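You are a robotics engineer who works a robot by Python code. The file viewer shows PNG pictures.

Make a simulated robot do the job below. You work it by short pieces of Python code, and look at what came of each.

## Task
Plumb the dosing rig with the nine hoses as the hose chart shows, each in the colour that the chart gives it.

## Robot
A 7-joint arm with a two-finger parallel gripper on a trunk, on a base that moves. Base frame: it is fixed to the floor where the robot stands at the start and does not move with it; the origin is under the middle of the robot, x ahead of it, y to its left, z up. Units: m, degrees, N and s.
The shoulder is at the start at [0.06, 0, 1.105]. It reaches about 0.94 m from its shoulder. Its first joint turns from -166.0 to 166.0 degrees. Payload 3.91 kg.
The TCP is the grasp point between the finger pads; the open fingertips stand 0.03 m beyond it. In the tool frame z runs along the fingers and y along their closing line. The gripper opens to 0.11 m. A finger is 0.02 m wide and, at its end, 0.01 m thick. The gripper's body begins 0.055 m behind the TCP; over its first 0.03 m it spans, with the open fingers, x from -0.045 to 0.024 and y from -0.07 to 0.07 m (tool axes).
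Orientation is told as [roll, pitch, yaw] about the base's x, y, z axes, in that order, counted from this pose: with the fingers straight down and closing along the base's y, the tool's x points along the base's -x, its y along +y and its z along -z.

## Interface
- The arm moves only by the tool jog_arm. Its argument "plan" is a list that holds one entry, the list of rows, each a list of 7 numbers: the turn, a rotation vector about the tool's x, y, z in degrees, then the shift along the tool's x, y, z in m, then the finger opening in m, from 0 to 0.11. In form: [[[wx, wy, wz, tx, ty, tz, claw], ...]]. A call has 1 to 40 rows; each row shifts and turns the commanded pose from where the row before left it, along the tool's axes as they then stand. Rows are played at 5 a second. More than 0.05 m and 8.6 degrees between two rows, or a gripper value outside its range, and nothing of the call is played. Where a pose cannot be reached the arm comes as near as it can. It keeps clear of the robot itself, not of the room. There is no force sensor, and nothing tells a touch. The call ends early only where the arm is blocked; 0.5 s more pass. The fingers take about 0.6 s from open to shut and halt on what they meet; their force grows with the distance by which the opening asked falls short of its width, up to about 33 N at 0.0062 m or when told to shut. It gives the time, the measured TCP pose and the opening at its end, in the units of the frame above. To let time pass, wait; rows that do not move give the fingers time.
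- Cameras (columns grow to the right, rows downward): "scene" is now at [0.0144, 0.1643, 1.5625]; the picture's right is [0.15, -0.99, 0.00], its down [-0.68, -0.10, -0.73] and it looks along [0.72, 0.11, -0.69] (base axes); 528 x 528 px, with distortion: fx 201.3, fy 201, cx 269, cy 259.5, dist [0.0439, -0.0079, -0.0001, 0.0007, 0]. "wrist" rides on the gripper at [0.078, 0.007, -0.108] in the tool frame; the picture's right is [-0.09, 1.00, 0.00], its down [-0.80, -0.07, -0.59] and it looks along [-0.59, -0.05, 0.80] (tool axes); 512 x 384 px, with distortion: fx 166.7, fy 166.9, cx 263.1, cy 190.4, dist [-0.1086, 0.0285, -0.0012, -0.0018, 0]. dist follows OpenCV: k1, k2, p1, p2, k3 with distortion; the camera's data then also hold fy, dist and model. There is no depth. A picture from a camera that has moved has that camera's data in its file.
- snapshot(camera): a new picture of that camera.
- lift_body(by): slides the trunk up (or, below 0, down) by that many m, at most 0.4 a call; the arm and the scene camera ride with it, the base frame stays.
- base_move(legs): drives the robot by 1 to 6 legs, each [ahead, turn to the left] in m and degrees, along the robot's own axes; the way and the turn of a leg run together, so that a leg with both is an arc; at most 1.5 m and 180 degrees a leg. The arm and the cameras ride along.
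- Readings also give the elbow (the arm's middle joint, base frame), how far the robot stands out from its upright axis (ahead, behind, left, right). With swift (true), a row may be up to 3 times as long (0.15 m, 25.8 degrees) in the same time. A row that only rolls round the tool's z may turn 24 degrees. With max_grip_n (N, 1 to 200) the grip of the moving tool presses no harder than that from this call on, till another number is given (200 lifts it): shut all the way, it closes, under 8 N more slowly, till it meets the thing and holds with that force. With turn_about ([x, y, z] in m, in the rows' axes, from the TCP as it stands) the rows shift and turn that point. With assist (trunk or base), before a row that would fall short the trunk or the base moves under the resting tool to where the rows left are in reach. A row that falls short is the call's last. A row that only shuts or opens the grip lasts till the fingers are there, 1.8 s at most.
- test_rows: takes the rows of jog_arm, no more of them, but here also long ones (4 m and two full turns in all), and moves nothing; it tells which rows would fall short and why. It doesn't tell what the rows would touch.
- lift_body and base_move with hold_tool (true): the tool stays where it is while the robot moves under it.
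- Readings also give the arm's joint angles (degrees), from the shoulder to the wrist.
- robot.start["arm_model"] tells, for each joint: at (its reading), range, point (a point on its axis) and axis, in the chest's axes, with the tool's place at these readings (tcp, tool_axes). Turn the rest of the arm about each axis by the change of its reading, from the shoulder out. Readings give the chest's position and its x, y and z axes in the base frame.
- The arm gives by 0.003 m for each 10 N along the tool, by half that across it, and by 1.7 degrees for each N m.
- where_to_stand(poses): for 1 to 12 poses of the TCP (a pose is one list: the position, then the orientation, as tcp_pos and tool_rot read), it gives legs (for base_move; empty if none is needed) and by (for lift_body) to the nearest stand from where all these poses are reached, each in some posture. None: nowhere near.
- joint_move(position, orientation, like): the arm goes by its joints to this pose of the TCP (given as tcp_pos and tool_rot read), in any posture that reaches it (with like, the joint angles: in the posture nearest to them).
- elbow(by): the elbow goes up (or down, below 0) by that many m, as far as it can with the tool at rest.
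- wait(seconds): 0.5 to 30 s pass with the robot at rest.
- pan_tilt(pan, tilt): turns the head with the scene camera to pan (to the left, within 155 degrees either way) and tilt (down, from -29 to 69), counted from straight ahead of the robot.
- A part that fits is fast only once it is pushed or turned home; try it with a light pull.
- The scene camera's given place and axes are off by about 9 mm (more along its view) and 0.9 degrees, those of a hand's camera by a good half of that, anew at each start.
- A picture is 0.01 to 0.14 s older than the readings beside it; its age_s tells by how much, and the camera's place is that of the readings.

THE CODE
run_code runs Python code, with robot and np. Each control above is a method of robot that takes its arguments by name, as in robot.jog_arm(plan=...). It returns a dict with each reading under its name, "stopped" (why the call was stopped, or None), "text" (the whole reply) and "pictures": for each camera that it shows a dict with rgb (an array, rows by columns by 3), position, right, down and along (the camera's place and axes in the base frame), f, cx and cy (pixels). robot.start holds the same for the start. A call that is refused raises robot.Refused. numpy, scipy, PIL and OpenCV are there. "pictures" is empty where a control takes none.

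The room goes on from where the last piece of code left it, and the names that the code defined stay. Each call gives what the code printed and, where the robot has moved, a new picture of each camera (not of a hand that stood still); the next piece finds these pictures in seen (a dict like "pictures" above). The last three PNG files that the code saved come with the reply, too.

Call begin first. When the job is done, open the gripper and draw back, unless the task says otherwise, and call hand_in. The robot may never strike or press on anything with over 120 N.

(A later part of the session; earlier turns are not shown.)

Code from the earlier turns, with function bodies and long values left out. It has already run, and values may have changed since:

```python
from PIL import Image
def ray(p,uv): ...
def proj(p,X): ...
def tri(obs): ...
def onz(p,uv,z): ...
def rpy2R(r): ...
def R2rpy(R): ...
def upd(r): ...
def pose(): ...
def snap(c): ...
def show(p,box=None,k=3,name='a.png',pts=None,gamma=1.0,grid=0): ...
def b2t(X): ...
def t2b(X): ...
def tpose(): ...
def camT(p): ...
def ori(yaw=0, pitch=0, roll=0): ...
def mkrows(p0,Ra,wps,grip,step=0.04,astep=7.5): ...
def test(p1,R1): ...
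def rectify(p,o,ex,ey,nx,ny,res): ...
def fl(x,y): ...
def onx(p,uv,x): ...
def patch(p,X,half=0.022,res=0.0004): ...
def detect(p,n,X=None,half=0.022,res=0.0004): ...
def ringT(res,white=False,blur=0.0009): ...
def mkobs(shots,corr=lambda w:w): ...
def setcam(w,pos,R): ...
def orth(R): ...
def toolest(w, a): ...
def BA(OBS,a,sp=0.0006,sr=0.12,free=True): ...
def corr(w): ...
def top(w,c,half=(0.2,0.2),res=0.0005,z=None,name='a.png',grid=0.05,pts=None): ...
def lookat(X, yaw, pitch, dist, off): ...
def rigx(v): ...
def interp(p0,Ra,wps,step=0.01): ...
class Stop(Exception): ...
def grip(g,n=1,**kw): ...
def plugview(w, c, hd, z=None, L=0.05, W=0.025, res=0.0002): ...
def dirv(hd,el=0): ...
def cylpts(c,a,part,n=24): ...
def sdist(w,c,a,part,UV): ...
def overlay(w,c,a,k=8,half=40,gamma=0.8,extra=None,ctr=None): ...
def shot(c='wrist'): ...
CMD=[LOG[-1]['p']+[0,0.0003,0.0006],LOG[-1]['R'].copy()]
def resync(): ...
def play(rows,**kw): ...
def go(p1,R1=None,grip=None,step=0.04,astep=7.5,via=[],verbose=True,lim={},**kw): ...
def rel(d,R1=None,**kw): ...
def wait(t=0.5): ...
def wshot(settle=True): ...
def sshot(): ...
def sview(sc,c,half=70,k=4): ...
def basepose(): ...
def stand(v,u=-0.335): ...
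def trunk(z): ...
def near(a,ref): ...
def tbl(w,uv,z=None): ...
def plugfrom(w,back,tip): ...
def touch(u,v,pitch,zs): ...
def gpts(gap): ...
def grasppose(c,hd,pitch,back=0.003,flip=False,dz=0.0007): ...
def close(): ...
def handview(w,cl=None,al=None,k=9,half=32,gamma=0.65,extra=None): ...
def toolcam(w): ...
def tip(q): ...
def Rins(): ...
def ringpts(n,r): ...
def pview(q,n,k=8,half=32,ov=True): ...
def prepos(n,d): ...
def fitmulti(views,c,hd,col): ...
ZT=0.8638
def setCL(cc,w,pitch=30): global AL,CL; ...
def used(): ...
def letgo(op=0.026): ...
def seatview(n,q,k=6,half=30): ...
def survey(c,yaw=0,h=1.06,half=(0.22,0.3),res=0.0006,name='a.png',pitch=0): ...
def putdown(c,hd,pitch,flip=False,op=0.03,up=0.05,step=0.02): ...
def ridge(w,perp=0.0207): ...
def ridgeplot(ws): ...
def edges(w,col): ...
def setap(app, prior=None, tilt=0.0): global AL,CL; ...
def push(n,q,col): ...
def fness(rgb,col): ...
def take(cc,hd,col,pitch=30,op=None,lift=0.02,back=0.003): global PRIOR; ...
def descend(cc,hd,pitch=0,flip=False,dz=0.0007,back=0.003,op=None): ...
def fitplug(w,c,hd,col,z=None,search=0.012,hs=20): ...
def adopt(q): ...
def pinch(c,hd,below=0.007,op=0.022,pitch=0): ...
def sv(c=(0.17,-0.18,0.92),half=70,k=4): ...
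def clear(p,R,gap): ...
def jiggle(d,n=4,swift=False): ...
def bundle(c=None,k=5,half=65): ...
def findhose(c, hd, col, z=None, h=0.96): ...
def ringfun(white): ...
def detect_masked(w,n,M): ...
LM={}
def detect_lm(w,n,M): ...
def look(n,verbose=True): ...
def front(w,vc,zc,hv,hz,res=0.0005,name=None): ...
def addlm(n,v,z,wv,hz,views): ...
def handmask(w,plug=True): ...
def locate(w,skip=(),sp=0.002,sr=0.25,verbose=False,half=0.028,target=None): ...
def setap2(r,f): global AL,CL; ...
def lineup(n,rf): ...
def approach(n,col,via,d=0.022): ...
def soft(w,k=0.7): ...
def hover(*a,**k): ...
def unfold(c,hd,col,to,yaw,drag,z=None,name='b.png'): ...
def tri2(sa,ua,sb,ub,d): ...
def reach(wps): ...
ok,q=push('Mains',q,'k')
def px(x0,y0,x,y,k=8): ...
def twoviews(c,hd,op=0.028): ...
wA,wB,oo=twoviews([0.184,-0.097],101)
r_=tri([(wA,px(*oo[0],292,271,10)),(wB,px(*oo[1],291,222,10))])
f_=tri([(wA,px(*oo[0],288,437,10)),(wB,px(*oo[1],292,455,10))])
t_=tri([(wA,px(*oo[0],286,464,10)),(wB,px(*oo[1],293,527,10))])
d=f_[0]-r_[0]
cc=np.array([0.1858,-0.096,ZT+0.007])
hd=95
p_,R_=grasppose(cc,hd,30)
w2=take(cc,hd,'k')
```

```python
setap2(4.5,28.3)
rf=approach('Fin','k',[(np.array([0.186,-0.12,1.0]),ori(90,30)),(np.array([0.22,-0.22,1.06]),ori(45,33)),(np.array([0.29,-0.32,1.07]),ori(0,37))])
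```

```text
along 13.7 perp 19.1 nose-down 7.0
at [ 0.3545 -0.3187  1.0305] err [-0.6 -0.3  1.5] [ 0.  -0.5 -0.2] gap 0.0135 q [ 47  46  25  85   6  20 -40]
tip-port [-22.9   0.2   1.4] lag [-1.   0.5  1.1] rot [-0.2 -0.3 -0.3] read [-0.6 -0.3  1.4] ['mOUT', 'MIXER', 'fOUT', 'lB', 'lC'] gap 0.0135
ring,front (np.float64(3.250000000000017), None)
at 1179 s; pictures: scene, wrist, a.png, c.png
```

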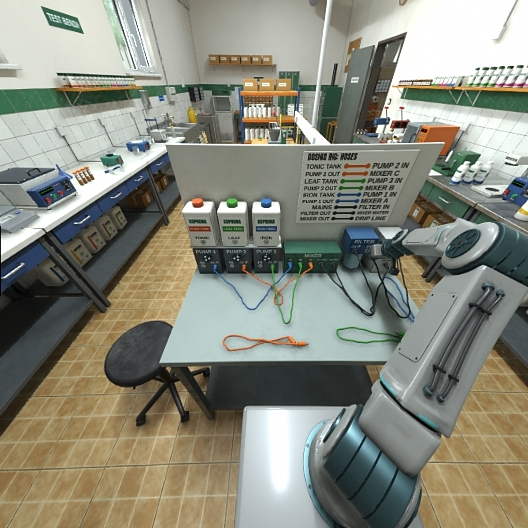

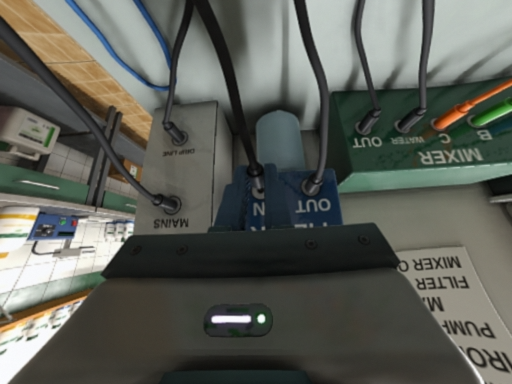

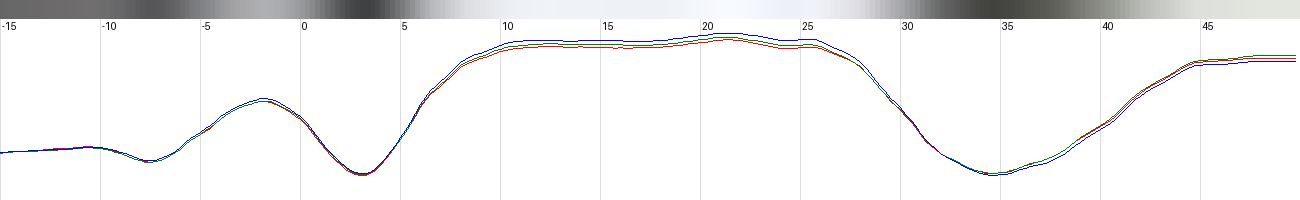

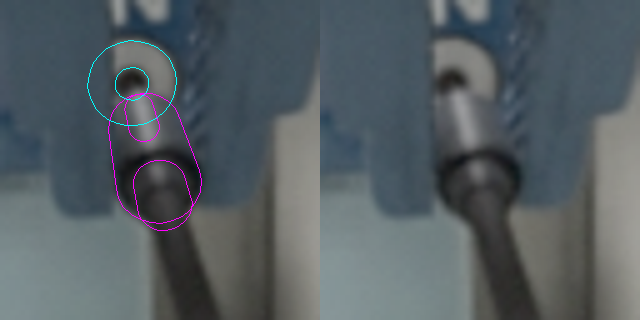

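```python
q=lineup('Fin',(3.25,28.9))
```

```text
along 14.0 perp 19.4 nose-down 5.3
tip-port [-23.4  -0.    1.7] lag [-1.5  0.3  1.5] rot [-0.1 -0.4 -0.3] read [-1.  -0.6  1. ] ['Fin', 'mOUT', 'MIXER', 'fOUT', 'lB', 'lC'] gap 0.0135
tip-port [-5.2 -0.2 -0. ] lag [-0.2 -0.2  0. ] rot [-0.2 -0.4 -0.3] read [ 0.4 -0.4 -0.2] ['mOUT', 'MIXER', 'fOUT', 'DRIP', 'lC'] gap 0.0135
at 1182 s; pictures: scene, wrist, c.png
```

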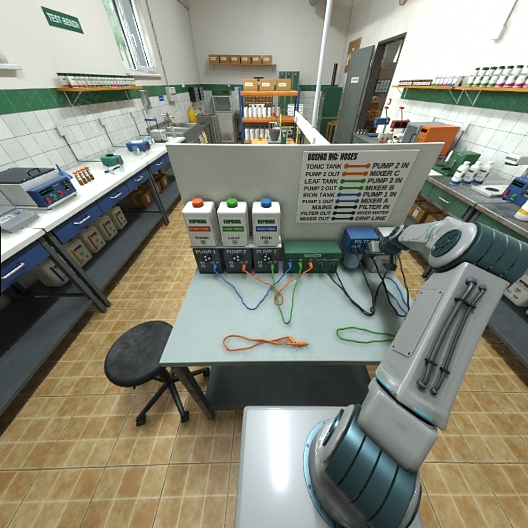

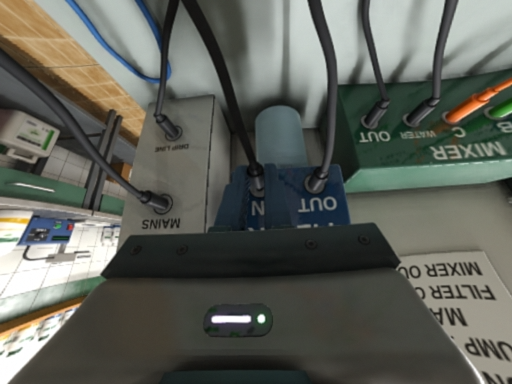

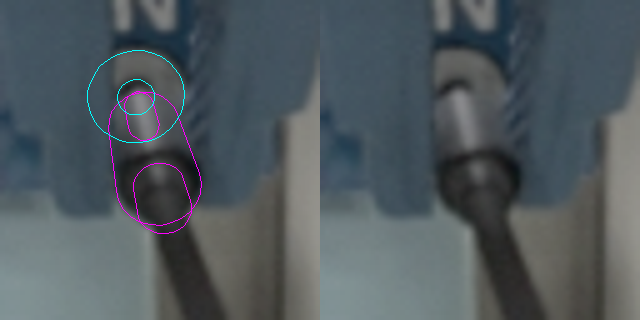

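```python
ok,q=push('Fin',q,'k'); print(ok)
```

```text
bottomed at 13.3
depth/lag -2.2/0.0 -0.4/-0.2 1.8/-0.0 3.0/-0.7 4.8/-0.9 7.0/-0.7 7.6/-2.1 8.8/-2.8 9.2/-4.4 11.7/-3.9 13.3/-3.6 13.5/-4.5 13.3/-5.9 rings 4 gap 0.0135
pull test held: True (moved -0.28 lag 1.5 ) seat offset [ 1.77  0.19 -0.11]
True
at 1197 s; pictures: scene, wrist, a.png
```

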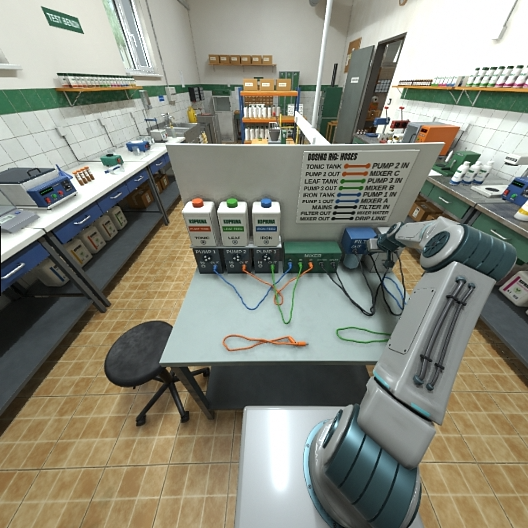

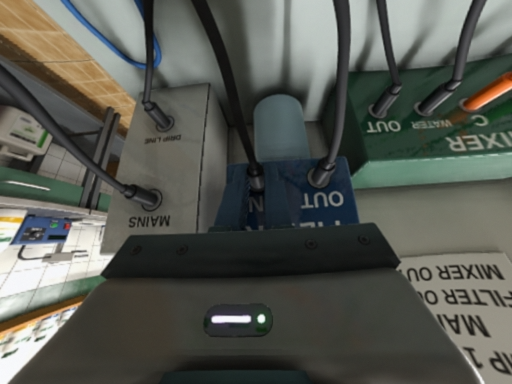

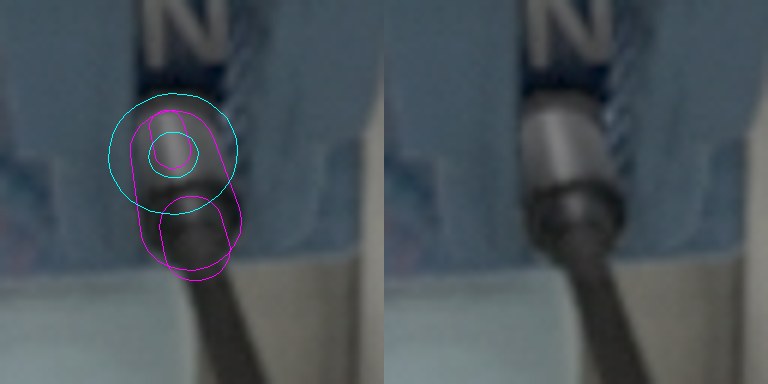

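```python
letgo()
go([0.28,-0.33,1.14],ori(0,15),verbose=False)
w=survey((0.16,-0.33),h=1.06,half=(0.2,0.25),res=0.0005)
```

```text
gap 0.0255
at 1202 s; pictures: scene, wrist, a.png
```

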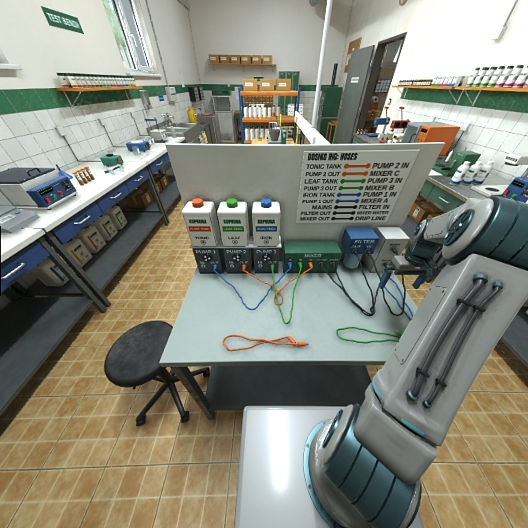

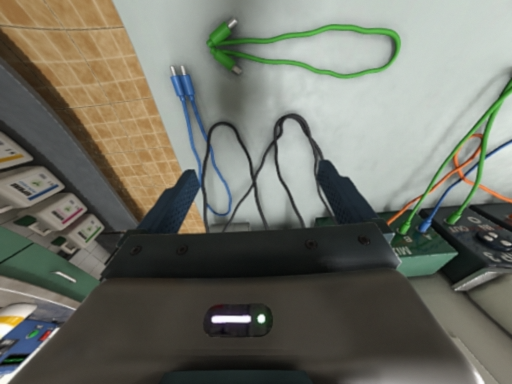

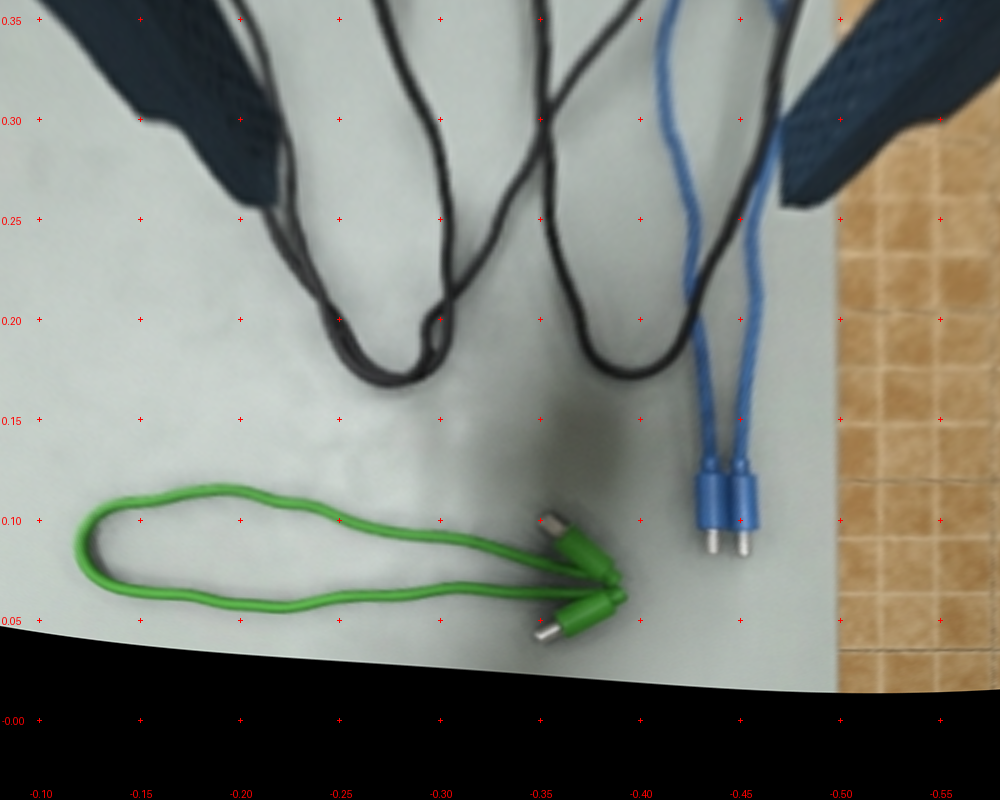

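```python
go([0.11,-0.4435,0.95],ori(0,0),grip=0.046,via=[(np.array([0.11,-0.4435,1.03]),ori(0,0))]); w=wshot()
top(w,np.array([0.11,-0.4435,ZT+0.007]),(0.06,0.07),0.0002,z=ZT+0.007,name='a.png',grid=0.01)
```

```text
at [ 0.1115 -0.4448  0.9467] err [ 1.5 -1.3 -3.3] [ 0.1  0.1 -0. ] gap 0.0457 q [ 53  46   8  88  -8  46 -43]
at 1204 s; pictures: scene, wrist, a.png
```

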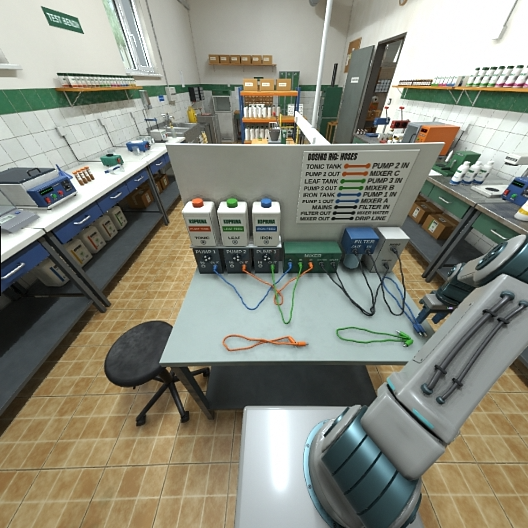

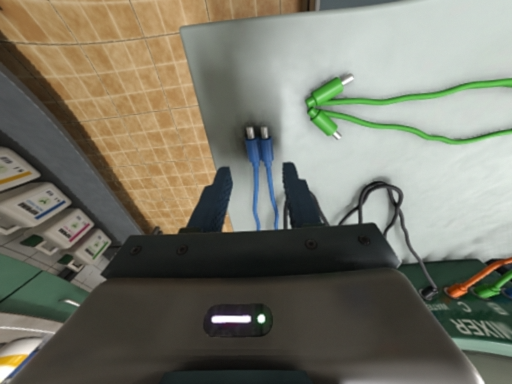

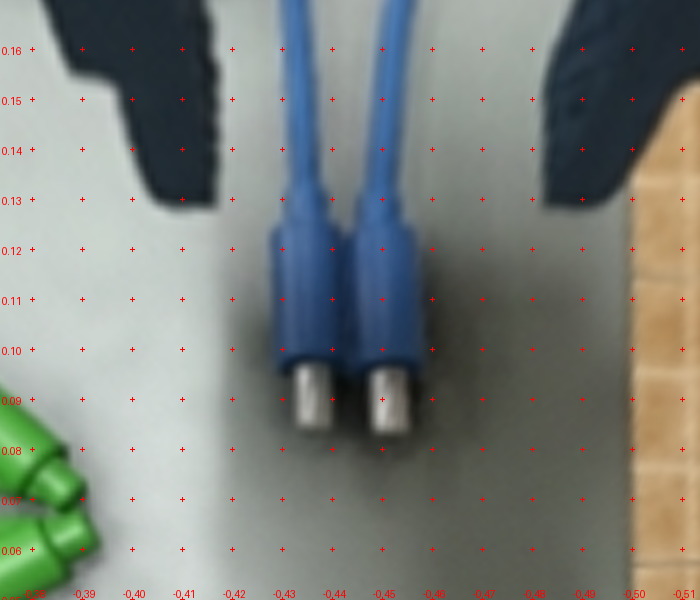

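```python
soft(w)
p_,R_=grasppose([0.110,-0.443,ZT+0.007],0,0,back=0,dz=0.001)
go(p_,R_,step=0.012,via=[(p_+[0,0,0.02],R_)],lim=dict(ft=-0.002)); close()
rel([0,0,0.012],step=0.01); w=wshot()
go([-0.02,-0.44,0.905],step=0.012); a=sv((0.15,-0.38,0.9),60,6)
go([-0.14,-0.43,0.92],step=0.012); b=sv((0.15,-0.38,0.9),60,6)
Image.fromarray(np.hstack([a,b])).save('a.png')
```

```text
at [ 0.1097 -0.4434  0.8927] err [-0.3 -0.4  0.4] [ 0.1  0.1 -0. ] gap 0.0457 q [ 53  51   7  89  -8  41 -42]
gap 0.028
at [ 0.1111 -0.4419  0.9041] err [ 1.1  1.1 -0.2] [ 0.1  0.1 -0. ] gap 0.028 q [ 53  50   7  89  -8  42 -42]
at [-0.0193 -0.44    0.9042] err [ 0.7  0.  -0.8] [ 0.1  0.1 -0. ] gap 0.028 q [ 65  42   7 107  -9  32 -52]
at [-0.1386 -0.4291  0.9203] err [1.4 0.9 0.3] [ 0. -0. -0.] gap 0.028 q [ 78  35   8 119 -10  27 -63]
at 1218 s; pictures: scene, wrist, a.png
```

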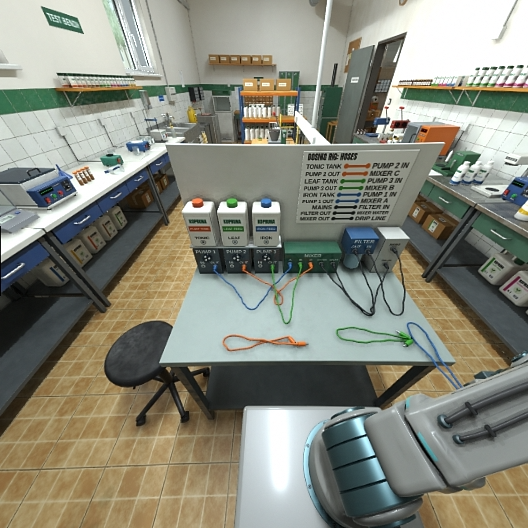

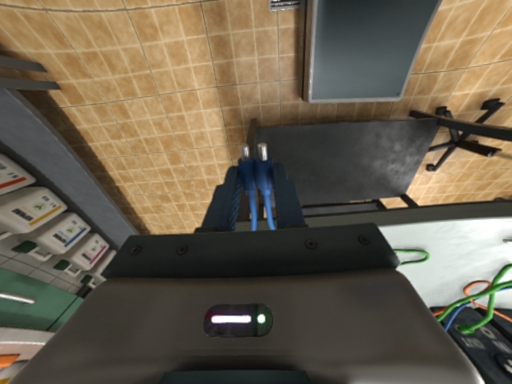

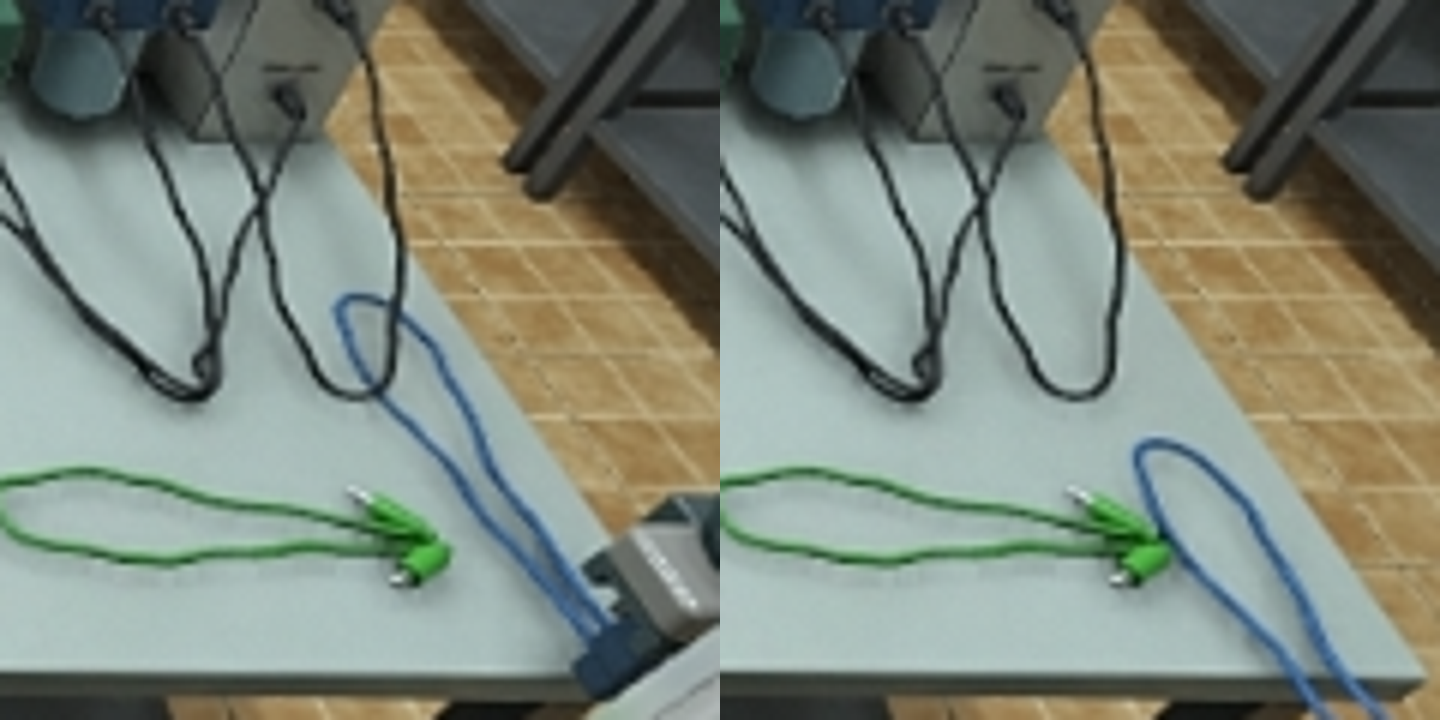

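```python
go([0.08,-0.42,1.25],via=[(np.array([-0.08,-0.43,1.05]),None),(np.array([0.02,-0.43,1.16]),None)],step=0.02)
go([0.10,-0.05,1.27],ori(0,10),step=0.03)
wait(1); s=sshot(); Image.fromarray(sview(s,(0.1,0.0,1.05),150,3)).save('a.png')
```

```text
at [ 0.0796 -0.4198  1.2495] err [-0.4  0.2 -0.5] [ 0.1  0.1 -0. ] gap 0.028 q [ 60  24  16  74  -7  83 -44]
at [ 0.1001 -0.0487  1.2693] err [ 0.1  1.3 -0.7] [ 0.  -0.   0.2] gap 0.028 q [ 44  -9  34 110   8  68 -13]
at 1229 s; pictures: scene, wrist, a.png
```

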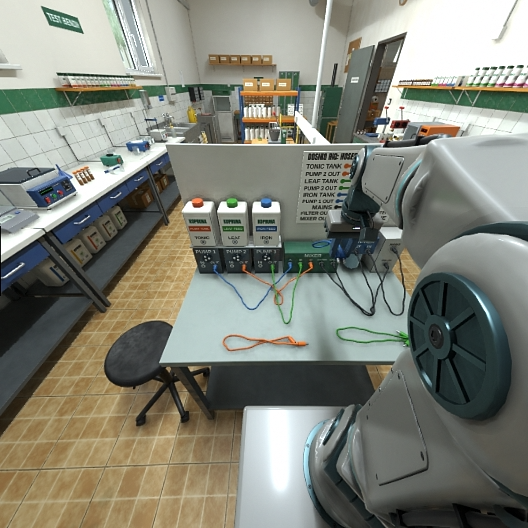

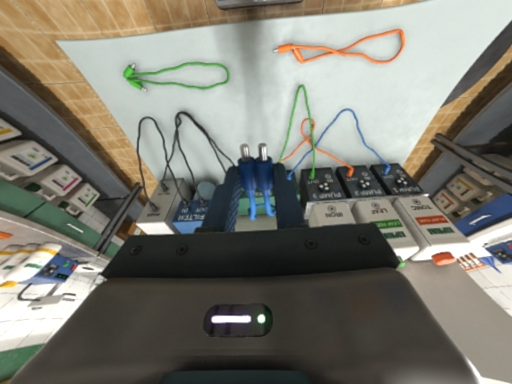

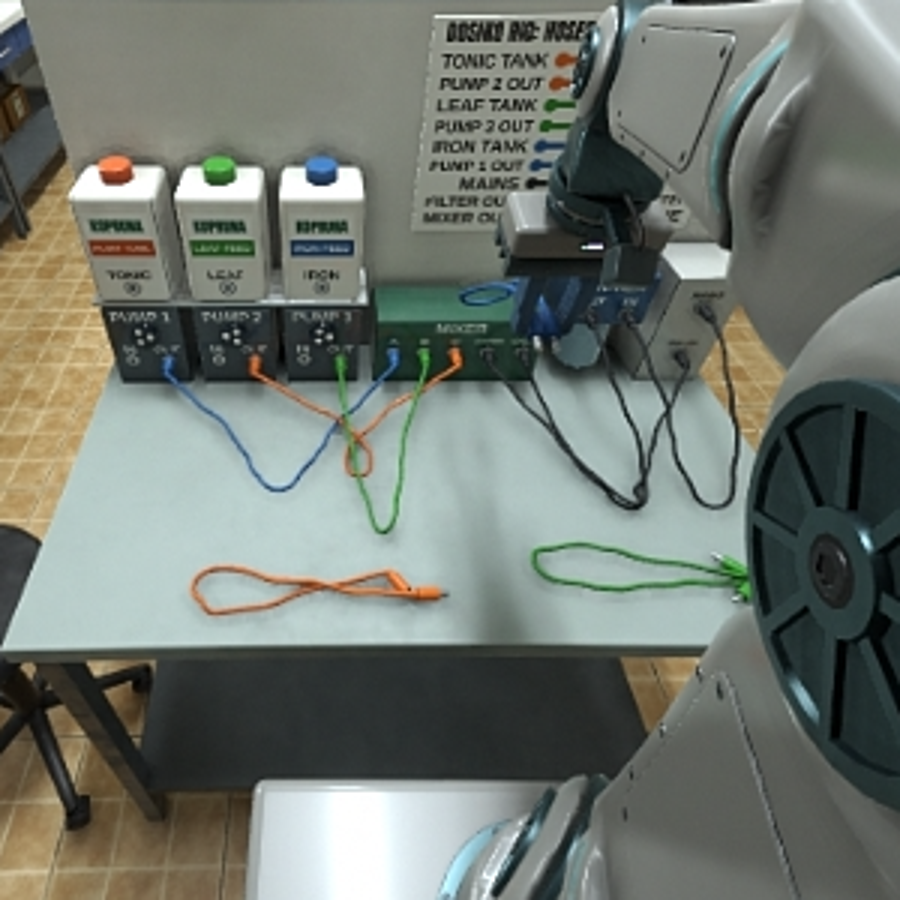

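```python
go([0.135,0.17,1.15],ori(95,0),via=[(np.array([0.09,0.05,1.27]),ori(60,5))],step=0.025,astep=5)
a=sv((0.15,0.25,0.95),100,4)
go([0.14,0.17,1.0],step=0.015)
b=sv((0.15,0.25,0.95),100,4)
Image.fromarray(np.hstack([a,b])).save('a.png')
```

```text
at [0.1338 0.1715 1.1495] err [-1.2  1.5 -0.5] [-0.2 -0.3 -0.1] gap 0.028 q [ 14  18  47 105 -15  63 -56]
at [0.1414 0.1712 1.0013] err [1.4 1.2 1.3] [-0.3 -0.2 -0.2] gap 0.028 q [  6  32  38 114 -28  44 -46]
at 1239 s; pictures: scene, wrist, a.png
```

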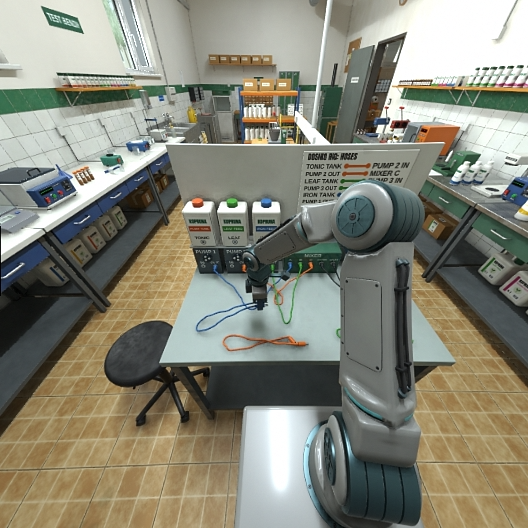

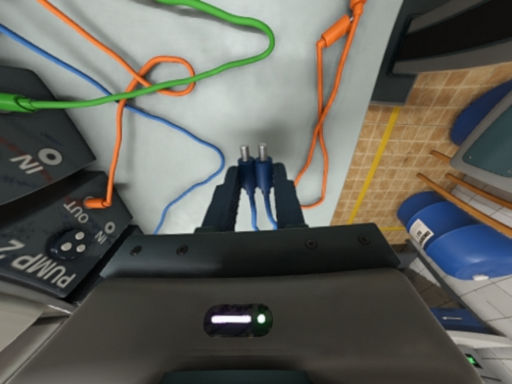

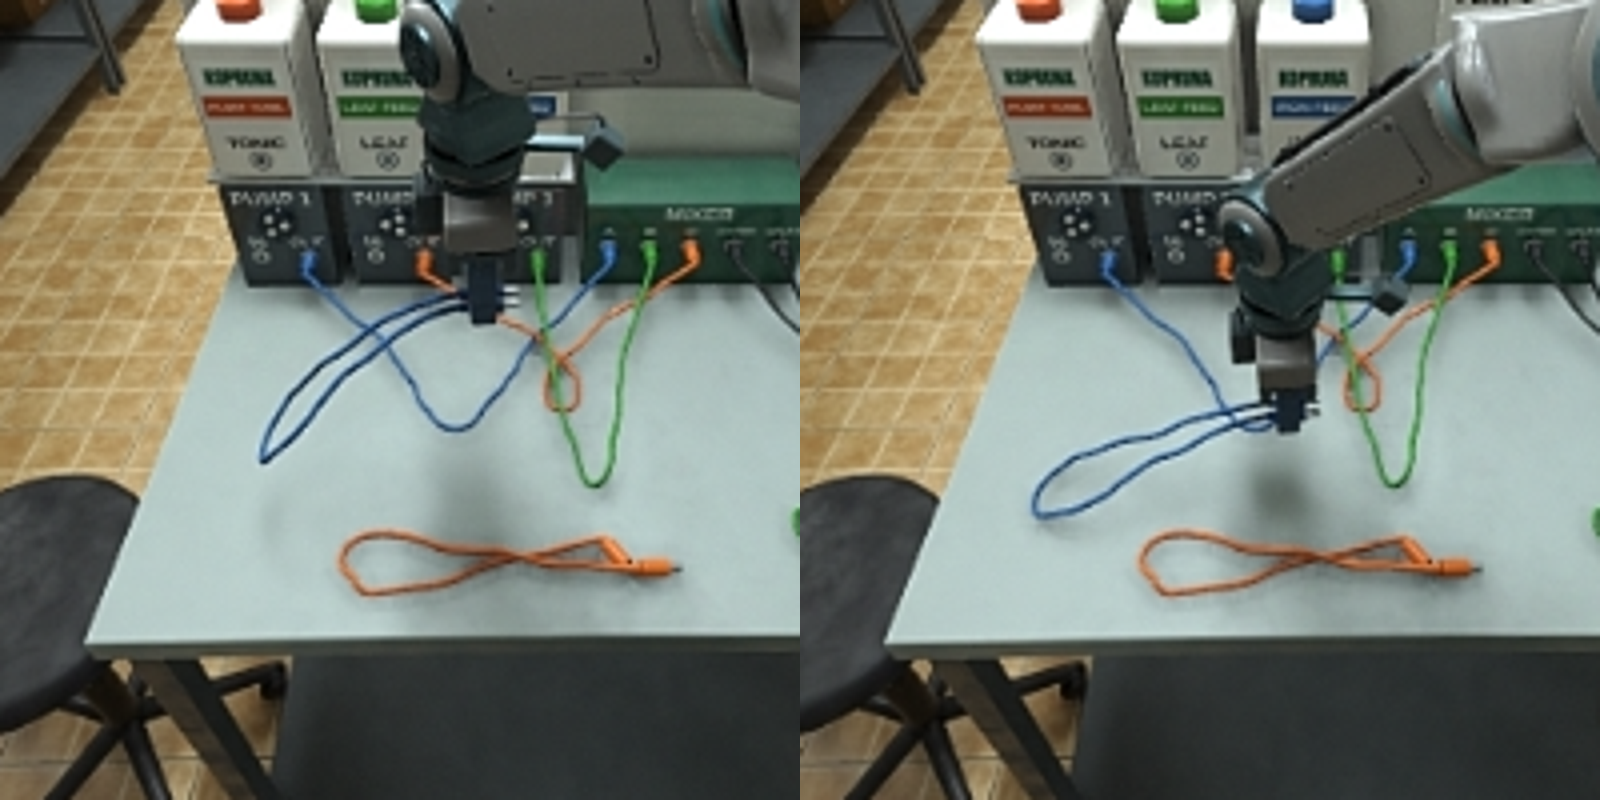

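```python
p_,R_=grasppose([0.135,0.175,ZT+0.007],95,0,back=0,dz=0.002)
go(p_,R_,step=0.012,via=[(p_+[0,0,0.02],R_)]); grip(0.045); rel([0,0,0.06],step=0.02)
w=survey((0.14,0.2),h=1.06,half=(0.2,0.33),res=0.0006)
```

```text
at [0.1359 0.1769 0.893 ] err [ 0.9  1.9 -0.3] [-0.3 -0.2 -0.2] gap 0.028 q [ -2  43  29 116 -40  31 -35]
gap 0.0449
at [0.1347 0.1758 0.9556] err [-0.3  0.8  2.3] [-0.3 -0.2 -0.2] gap 0.0449 q [  2  36  35 116 -34  38 -41]
at 1249 s; pictures: scene, wrist, a.png
```

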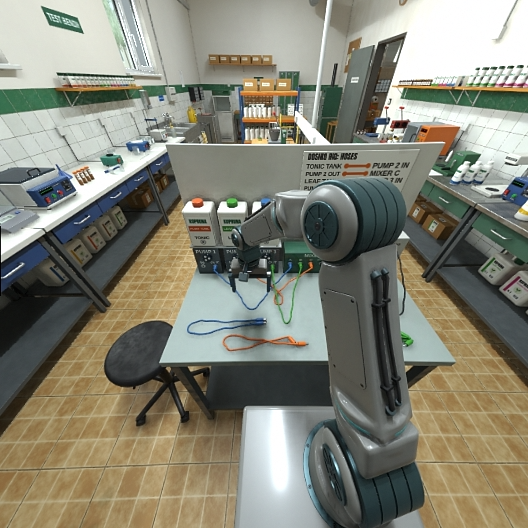

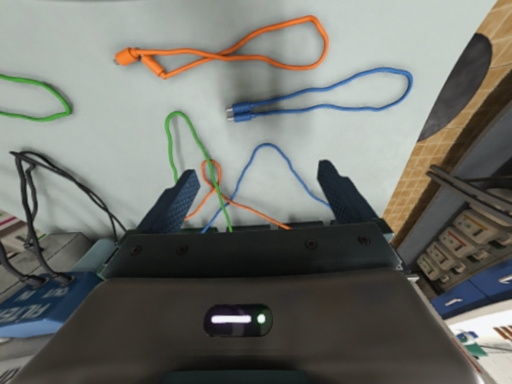

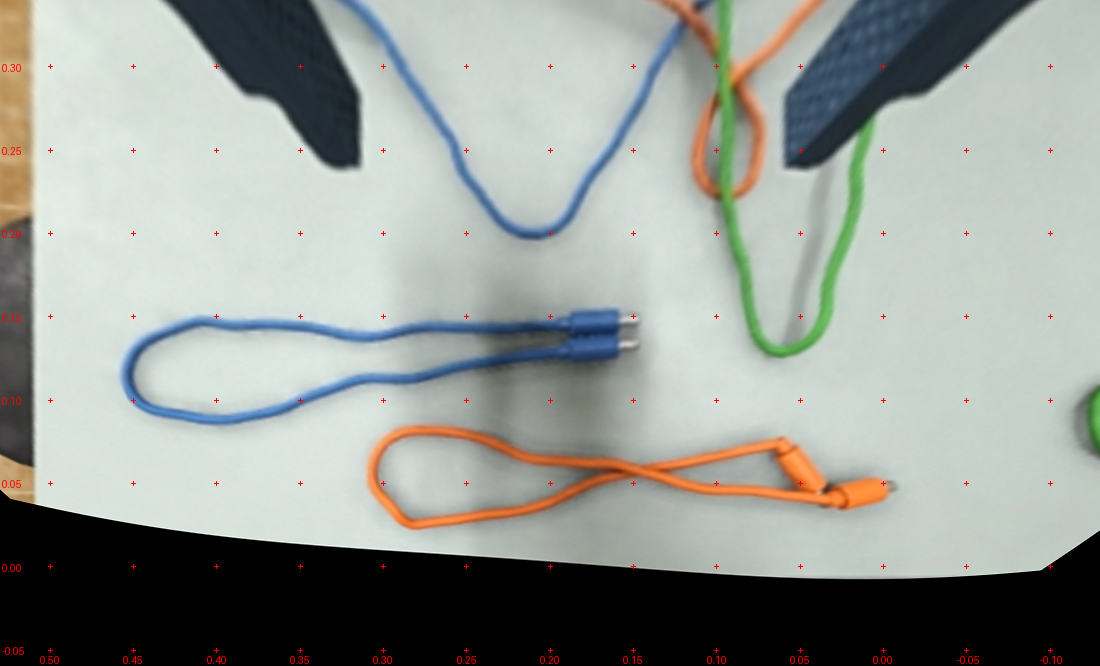

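```python
go([0.10,0.05,1.16],ori(0,25),grip=0.09,verbose=False)
stand(0.18)
go([0.22,0.28,1.12],ori(0,35)); wait(1); resync()
q=locate(wshot(),skip=used(),verbose=True,sp=0.01,sr=1.0)
```

```text
base [-0.34   0.181  0.36 ] tcp [0.095  0.2492 1.1608]
at [0.2216 0.2826 1.1194] err [ 1.6  2.6 -0.6] [ 0.1 -0.1  0.2] gap 0.0898 q [ -7  11   8 121 -36  17  46]
located on ['P2in', 'P3in', 'Leaf', 'P1in', 'p2IN', 'p2OUT'] dx [ 0.45 -1.08  0.77  0.07  0.12  0.11] rms 0.032
at 1263 s; pictures: scene, wrist
```

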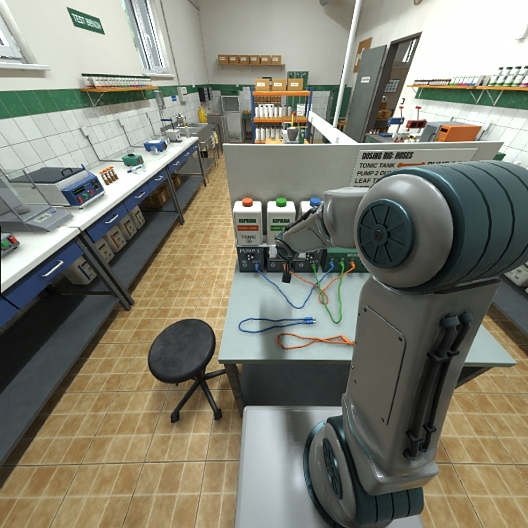

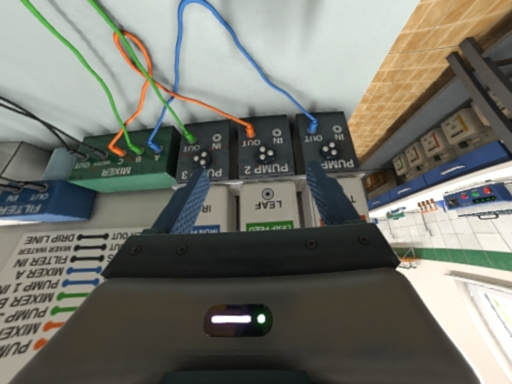

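```python
adopt(q)
VW=[]
for v_,z_ in ((0.15,1.13),(0.22,1.09),(0.29,1.13),(0.36,1.09),(0.43,1.13)):
    go([0.32,v_,z_],ori(0,38),grip=0.11,verbose=False); q=locate(wshot(),skip=used(),verbose=True); VW.append(q)
    print({n:np.round(r,2) for n,r in zip(q['ob'],q['res'])})
ims=[front(VW[i],vc,1.05,0.09,0.08,res=0.0004) for i,vc in ((4,0.43),(2,0.29),(0,0.15))]
print([type(i) for i in ims]); print({k:np.round(v[0],4) for k,v in LM.items()})
```

```text
cmd corrected by [ 0.3 -1.3  0.6] [0.08 0.12 0.12]
located on ['P2in', 'P3in', 'Leaf', 'P1in', 'Tonic', 'Iron', 'MIXER', 'lA', 'lB', 'lC', 'p1OUT', 'p2IN', 'p2OUT', 'p3IN', 'p3OUT', 'tIron'] dx [ 2.   -0.36  0.28 -0.03  0.25 -0.04] rms 0.105
{'P2in': array([ 0.01, -0.08]), 'P3in': array([0.02, 0.02]), 'Leaf': array([0.21, 0.  ]), 'P1in': array([-0.01, -0.05]), 'Tonic': array([-0.05,  0.16]), 'Iron': array([-0.06, -0.1 ]), 'MIXER': array([0.21, 0.12]), 'lA': array([0.1 , 0.12]), 'lB': array([-0.05,  0.13]), 'lC': array([-0.09,  0.08]), 'p1OUT': array([-0.19, -0.01]), 'p2IN': array([-0.27, -0.01]), 'p2OUT': array([-0.09,  0.05]), 'p3IN': array([0.01, 0.05]), 'p3OUT': array([0.02, 0.13]), 'tIron': array([-0.08,  0.02])}
located on ['P2in', 'P3in', 'P1in', 'Tonic', 'Iron', 'lA', 'lB', 'p1IN', 'p1OUT', 'p2IN', 'p2OUT', 'p3IN', 'p3OUT'] dx [ 0.4  -0.95  0.6   0.02  0.2  -0.02] rms 0.091
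{'P2in': array([ 0.07, -0.06]), 'P3in': array([0.04, 0.02]), 'P1in': array([-0.03, -0.04]), 'Tonic': array([-0.02,  0.03]), 'Iron': array([-0.06, -0.  ]), 'lA': array([0.06, 0.12]), 'lB': array([-0.14,  0.17]), 'p1IN': array([-0.04,  0.16]), 'p1OUT': array([-0.15, -0.16]), 'p2IN': array([-0.06,  0.08]), 'p2OUT': array([0.01, 0.06]), 'p3IN': array([ 0.19, -0.  ]), 'p3OUT': array([0.11, 0.04])}
located on ['P2in', 'P3in', 'Leaf', 'P1in', 'Tonic', 'p1IN', 'p1OUT', 'p2IN', 'p2OUT', 'p3IN', 'p3OUT'] dx [ 1.47 -1.01  1.47 -0.07  0.21 -0.14] rms 0.079
{'P2in': array([-0.03, -0.02]), 'P3in': array([-0.06,  0.02]), 'Leaf': array([ 0.06, -0.1 ]), 'P1in': array([ 0.03, -0.02]), 'Tonic': array([-0.03,  0.08]), 'p1IN': array([0.07, 0.18]), 'p1OUT': array([-0.05, -0.03]), 'p2IN': array([-0.13,  0.09]), 'p2OUT': array([0.01, 0.14]), 'p3IN': array([0.07, 0.14]), 'p3OUT': array([0.12, 0.02])}
located on ['P2in', 'P3in', 'Leaf', 'P1in', 'Iron', 'p1IN', 'p1OUT', 'p2IN', 'p2OUT', 'p3IN', 'p3OUT'] dx [-0.61  0.16 -0.27 -0.11 -0.1  -0.17] rms 0.089
{'P2in': array([-0.09, -0.03]), 'P3in': array([ 0.01, -0.  ]), 'Leaf': array([0.09, 0.05]), 'P1in': array([-0.01, -0.02]), 'Iron': array([-0.06, -0.04]), 'p1IN': array([0.04, 0.18]), 'p1OUT': array([-0.04,  0.01]), 'p2IN': array([-0.05,  0.04]), 'p2OUT': array([0.08, 0.07]), 'p3IN': array([0.23, 0.04]), 'p3OUT': array([0.27, 0.05])}
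located on ['P2in', 'P3in', 'P1in', 'Tonic', 'Iron', 'p1IN', 'p1OUT', 'p2IN', 'p2OUT', 'tIron'] dx [-0.02 -0.54 -0.02 -0.01  0.   -0.03] rms 0.154
{'P2in': array([-0.05, -0.03]), 'P3in': array([0.02, 0.05]), 'P1in': array([-0.04, -0.03]), 'Tonic': array([0.06, 0.04]), 'Iron': array([-0.06, -0.05]), 'p1IN': array([0.04, 0.19]), 'p1OUT': array([0.  , 0.06]), 'p2IN': array([-0.06,  0.02]), 'p2OUT': array([0.16, 0.08]), 'tIron': array([ 0.64, -0.1 ])}
[<class 'PIL.Image.Image'>, <class 'PIL.Image.Image'>, <class 'PIL.Image.Image'>]
{'mOUT': array([ 0.4185, -0.177 ,  0.956 ]), 'WATER': array([ 0.4182, -0.12  ,  0.954 ]), 'MIXER': array([ 0.418, -0.071,  0.981]), 'fOUT': array([ 0.4189, -0.26  ,  1.033 ]), 'fIN': array([ 0.4199, -0.319 ,  1.033 ]), 'MAINS': array([ 0.4204, -0.43  ,  1.046 ]), 'DRIP': array([ 0.4204, -0.43  ,  0.95  ]), 'DRIPm': array([ 0.4204, -0.4315,  0.95  ]), 'lA': array([0.4176, 0.0327, 0.955 ]), 'lB': array([ 0.4178, -0.0173,  0.955 ]), 'lC': array([ 0.418 , -0.0671,  0.955 ]), 'p1IN': array([0.4161, 0.4574, 0.9395]), 'p1OUT': array([0.4163, 0.3973, 0.9395]), 'p2IN': array([0.4166, 0.3172, 0.9395]), 'p2OUT': array([0.4168, 0.2572, 0.9395]), 'p3IN': array([0.4171, 0.1773, 0.9395]), 'p3OUT': array([0.4173, 0.1174, 0.9395]), 'tIron': array([0.4172, 0.1473, 1.086 ])}
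at 1271 s; pictures: scene, wrist
```

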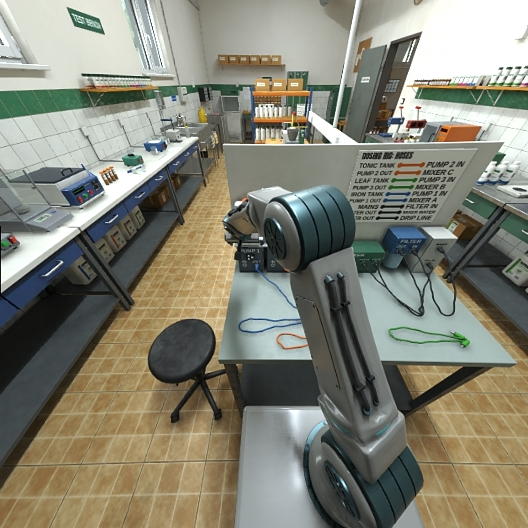

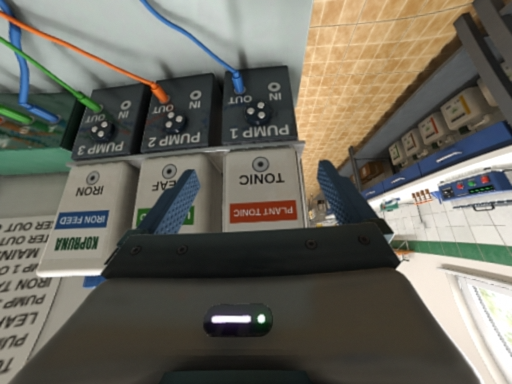

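```python
Image.fromarray(np.hstack([np.array(i) for i in ims])).save('a.png')
```

```text
at 1271 s; pictures: a.png
```

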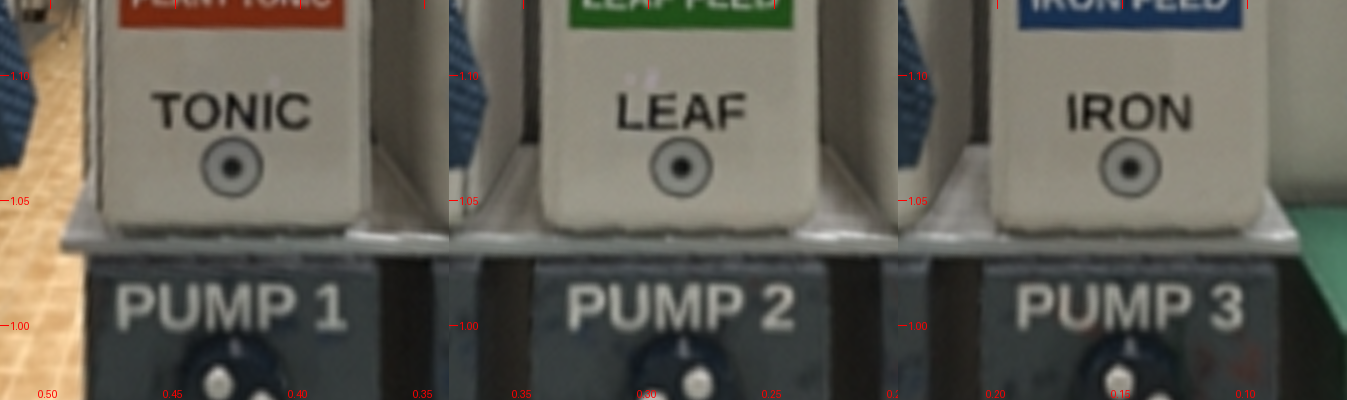

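```python
addlm('tTonic',0.4276,1.086,0.068,0.019,VW); addlm('tLeaf',0.2876,1.086,0.058,0.019,VW); addlm('tIron',0.1475,1.086,0.056,0.019,VW)
for i,v_ in ((1,0.4276),(2,0.2876),(3,0.1475)):
    addlm(f'PU{i}',v_+0.028,1.008,0.040,0.022,VW); addlm(f'P_{i}',v_-0.028,1.008,0.040,0.022,VW)
for w_ in VW:
    q=locate(w_,skip=used()+('Tonic','Leaf','Iron','P1in','P2in','P3in'),verbose=True)
go([0.2,0.35,1.08],ori(0,10),grip=0.03,verbose=False)
go([0.143,0.30,1.0],ori(90,0),verbose=False)
c2,h2=findhose([0.143,0.27],90,'b')
```

```text
located on ['MIXER', 'lA', 'lB', 'lC', 'p1OUT', 'p2IN', 'p2OUT', 'p3IN', 'p3OUT', 'tIron', 'tTonic', 'P_1', 'PU2', 'P_2', 'PU3', 'P_3'] dx [ 0.21 -0.12 -0.05 -0.07 -0.   -0.01] rms 0.074
located on ['lA', 'lB', 'p1IN', 'p1OUT', 'p2IN', 'p2OUT', 'p3IN', 'p3OUT', 'tTonic', 'PU1', 'P_1', 'P_2', 'PU3'] dx [ 0.11  0.17 -0.01 -0.08 -0.   -0.05] rms 0.088
located on ['p1IN', 'p1OUT', 'p2IN', 'p2OUT', 'p3IN', 'p3OUT', 'tLeaf', 'PU1', 'P_1', 'PU2', 'P_2', 'PU3', 'P_3'] dx [-0.2  -0.28 -0.2  -0.02 -0.1  -0.02] rms 0.07
located on ['p1IN', 'p1OUT', 'p2IN', 'p2OUT', 'p3IN', 'p3OUT', 'P_1', 'PU2', 'PU3', 'P_3'] dx [ 0.17 -0.31 -0.02 -0.04 -0.    0.01] rms 0.049
located on ['p1IN', 'p1OUT', 'p2IN', 'p2OUT', 'tIron', 'tTonic', 'PU1', 'P_1', 'PU2', 'P_2', 'PU3'] dx [ 0.55 -0.16 -0.11 -0.04  0.08 -0.  ] rms 0.088
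hose [0.1425 0.27   0.8678] 90.0
at 1278 s; pictures: scene, wrist, a.png
```

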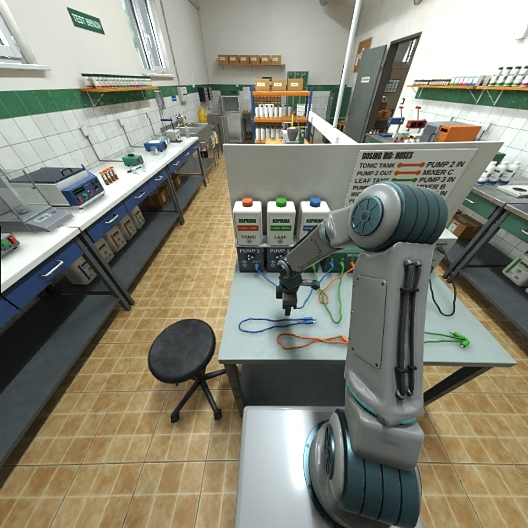

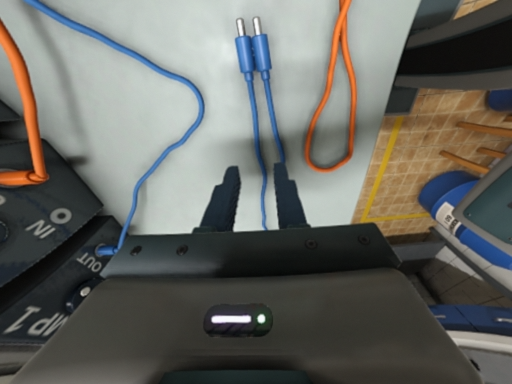

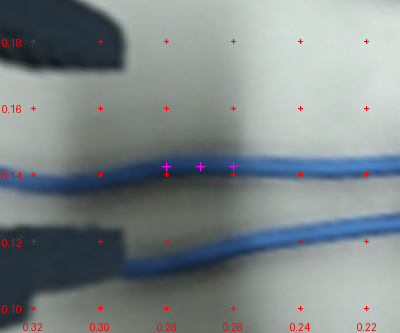

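```python
w=pinch([0.1425,0.275,0.868],90,op=0.016); p0=CMD[0].copy()
go(p0+[0.03,0.015,0.006],ori(100,0),via=[(p0+[0,0,0.008],None)],step=0.008,astep=3); go(p0+[0.03,0.015,0.001],step=0.008,verbose=False); grip(0.016); rel([0,0,0.06],verbose=False)
w=survey((0.17,0.22),h=1.0,half=(0.13,0.25),res=0.0005)
```

```text
at [0.143  0.2736 0.8898] err [ 0.5 -1.4 -2. ] [-0.  -0.1 -0.2] gap 0.0159 q [  5  40  20 120 -32  25 -49]
gap 0.0049
at [0.1712 0.2869 0.895 ] err [-1.3 -3.1 -2.8] [-0.3 -0.1 -0.3] gap 0.0049 q [  6  42  24 114 -33  31 -58]
gap 0.0158
at 1288 s; pictures: scene, wrist, a.png
```

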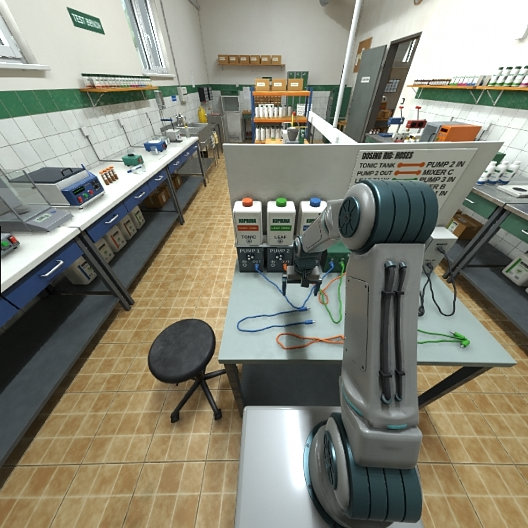

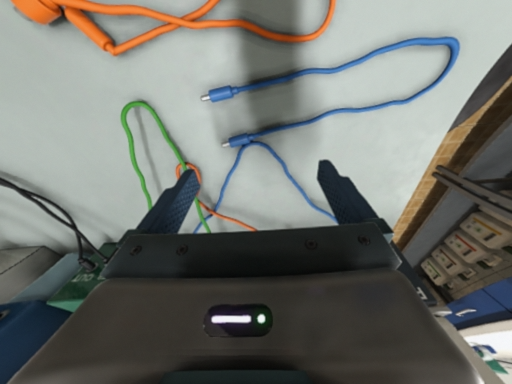

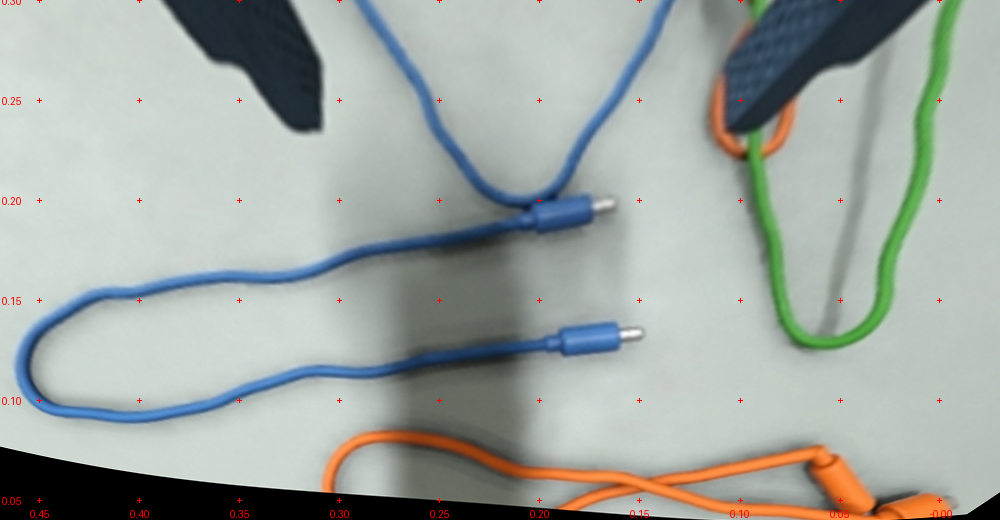

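```python
go([0.174,0.28,1.0],ori(100,0),grip=0.03,verbose=False)
c2,h2=findhose([0.175,0.275],100,'b'); w=pinch([c2[0],c2[1],0.868],100,op=0.018); p0=CMD[0].copy()
go(p0+[-0.016,-0.006,0.005],ori(95,0),via=[(p0+[0,0,0.005],None)],step=0.008,astep=3); go(p0+[-0.016,-0.006,0.002],step=0.008,verbose=False); grip(0.018); rel([0,0,0.06],verbose=False)
w=survey((0.17,0.22),h=1.0,half=(0.13,0.25),res=0.0005)
```

```text
hose [0.1755 0.2751 0.8678] 95.8
at [0.1751 0.2728 0.8891] err [-0.3 -2.3 -2.7] [-0.1 -0.  -0.2] gap 0.0185 q [  7  43  23 114 -32  30 -61]
gap 0.0048
at [0.1591 0.2665 0.8966] err [-0.4 -2.6 -0.2] [ 0.  -0.2 -0. ] gap 0.0048 q [  7  40  22 117 -31  28 -57]
gap 0.0179
at 1302 s; pictures: scene, wrist, a.png
```

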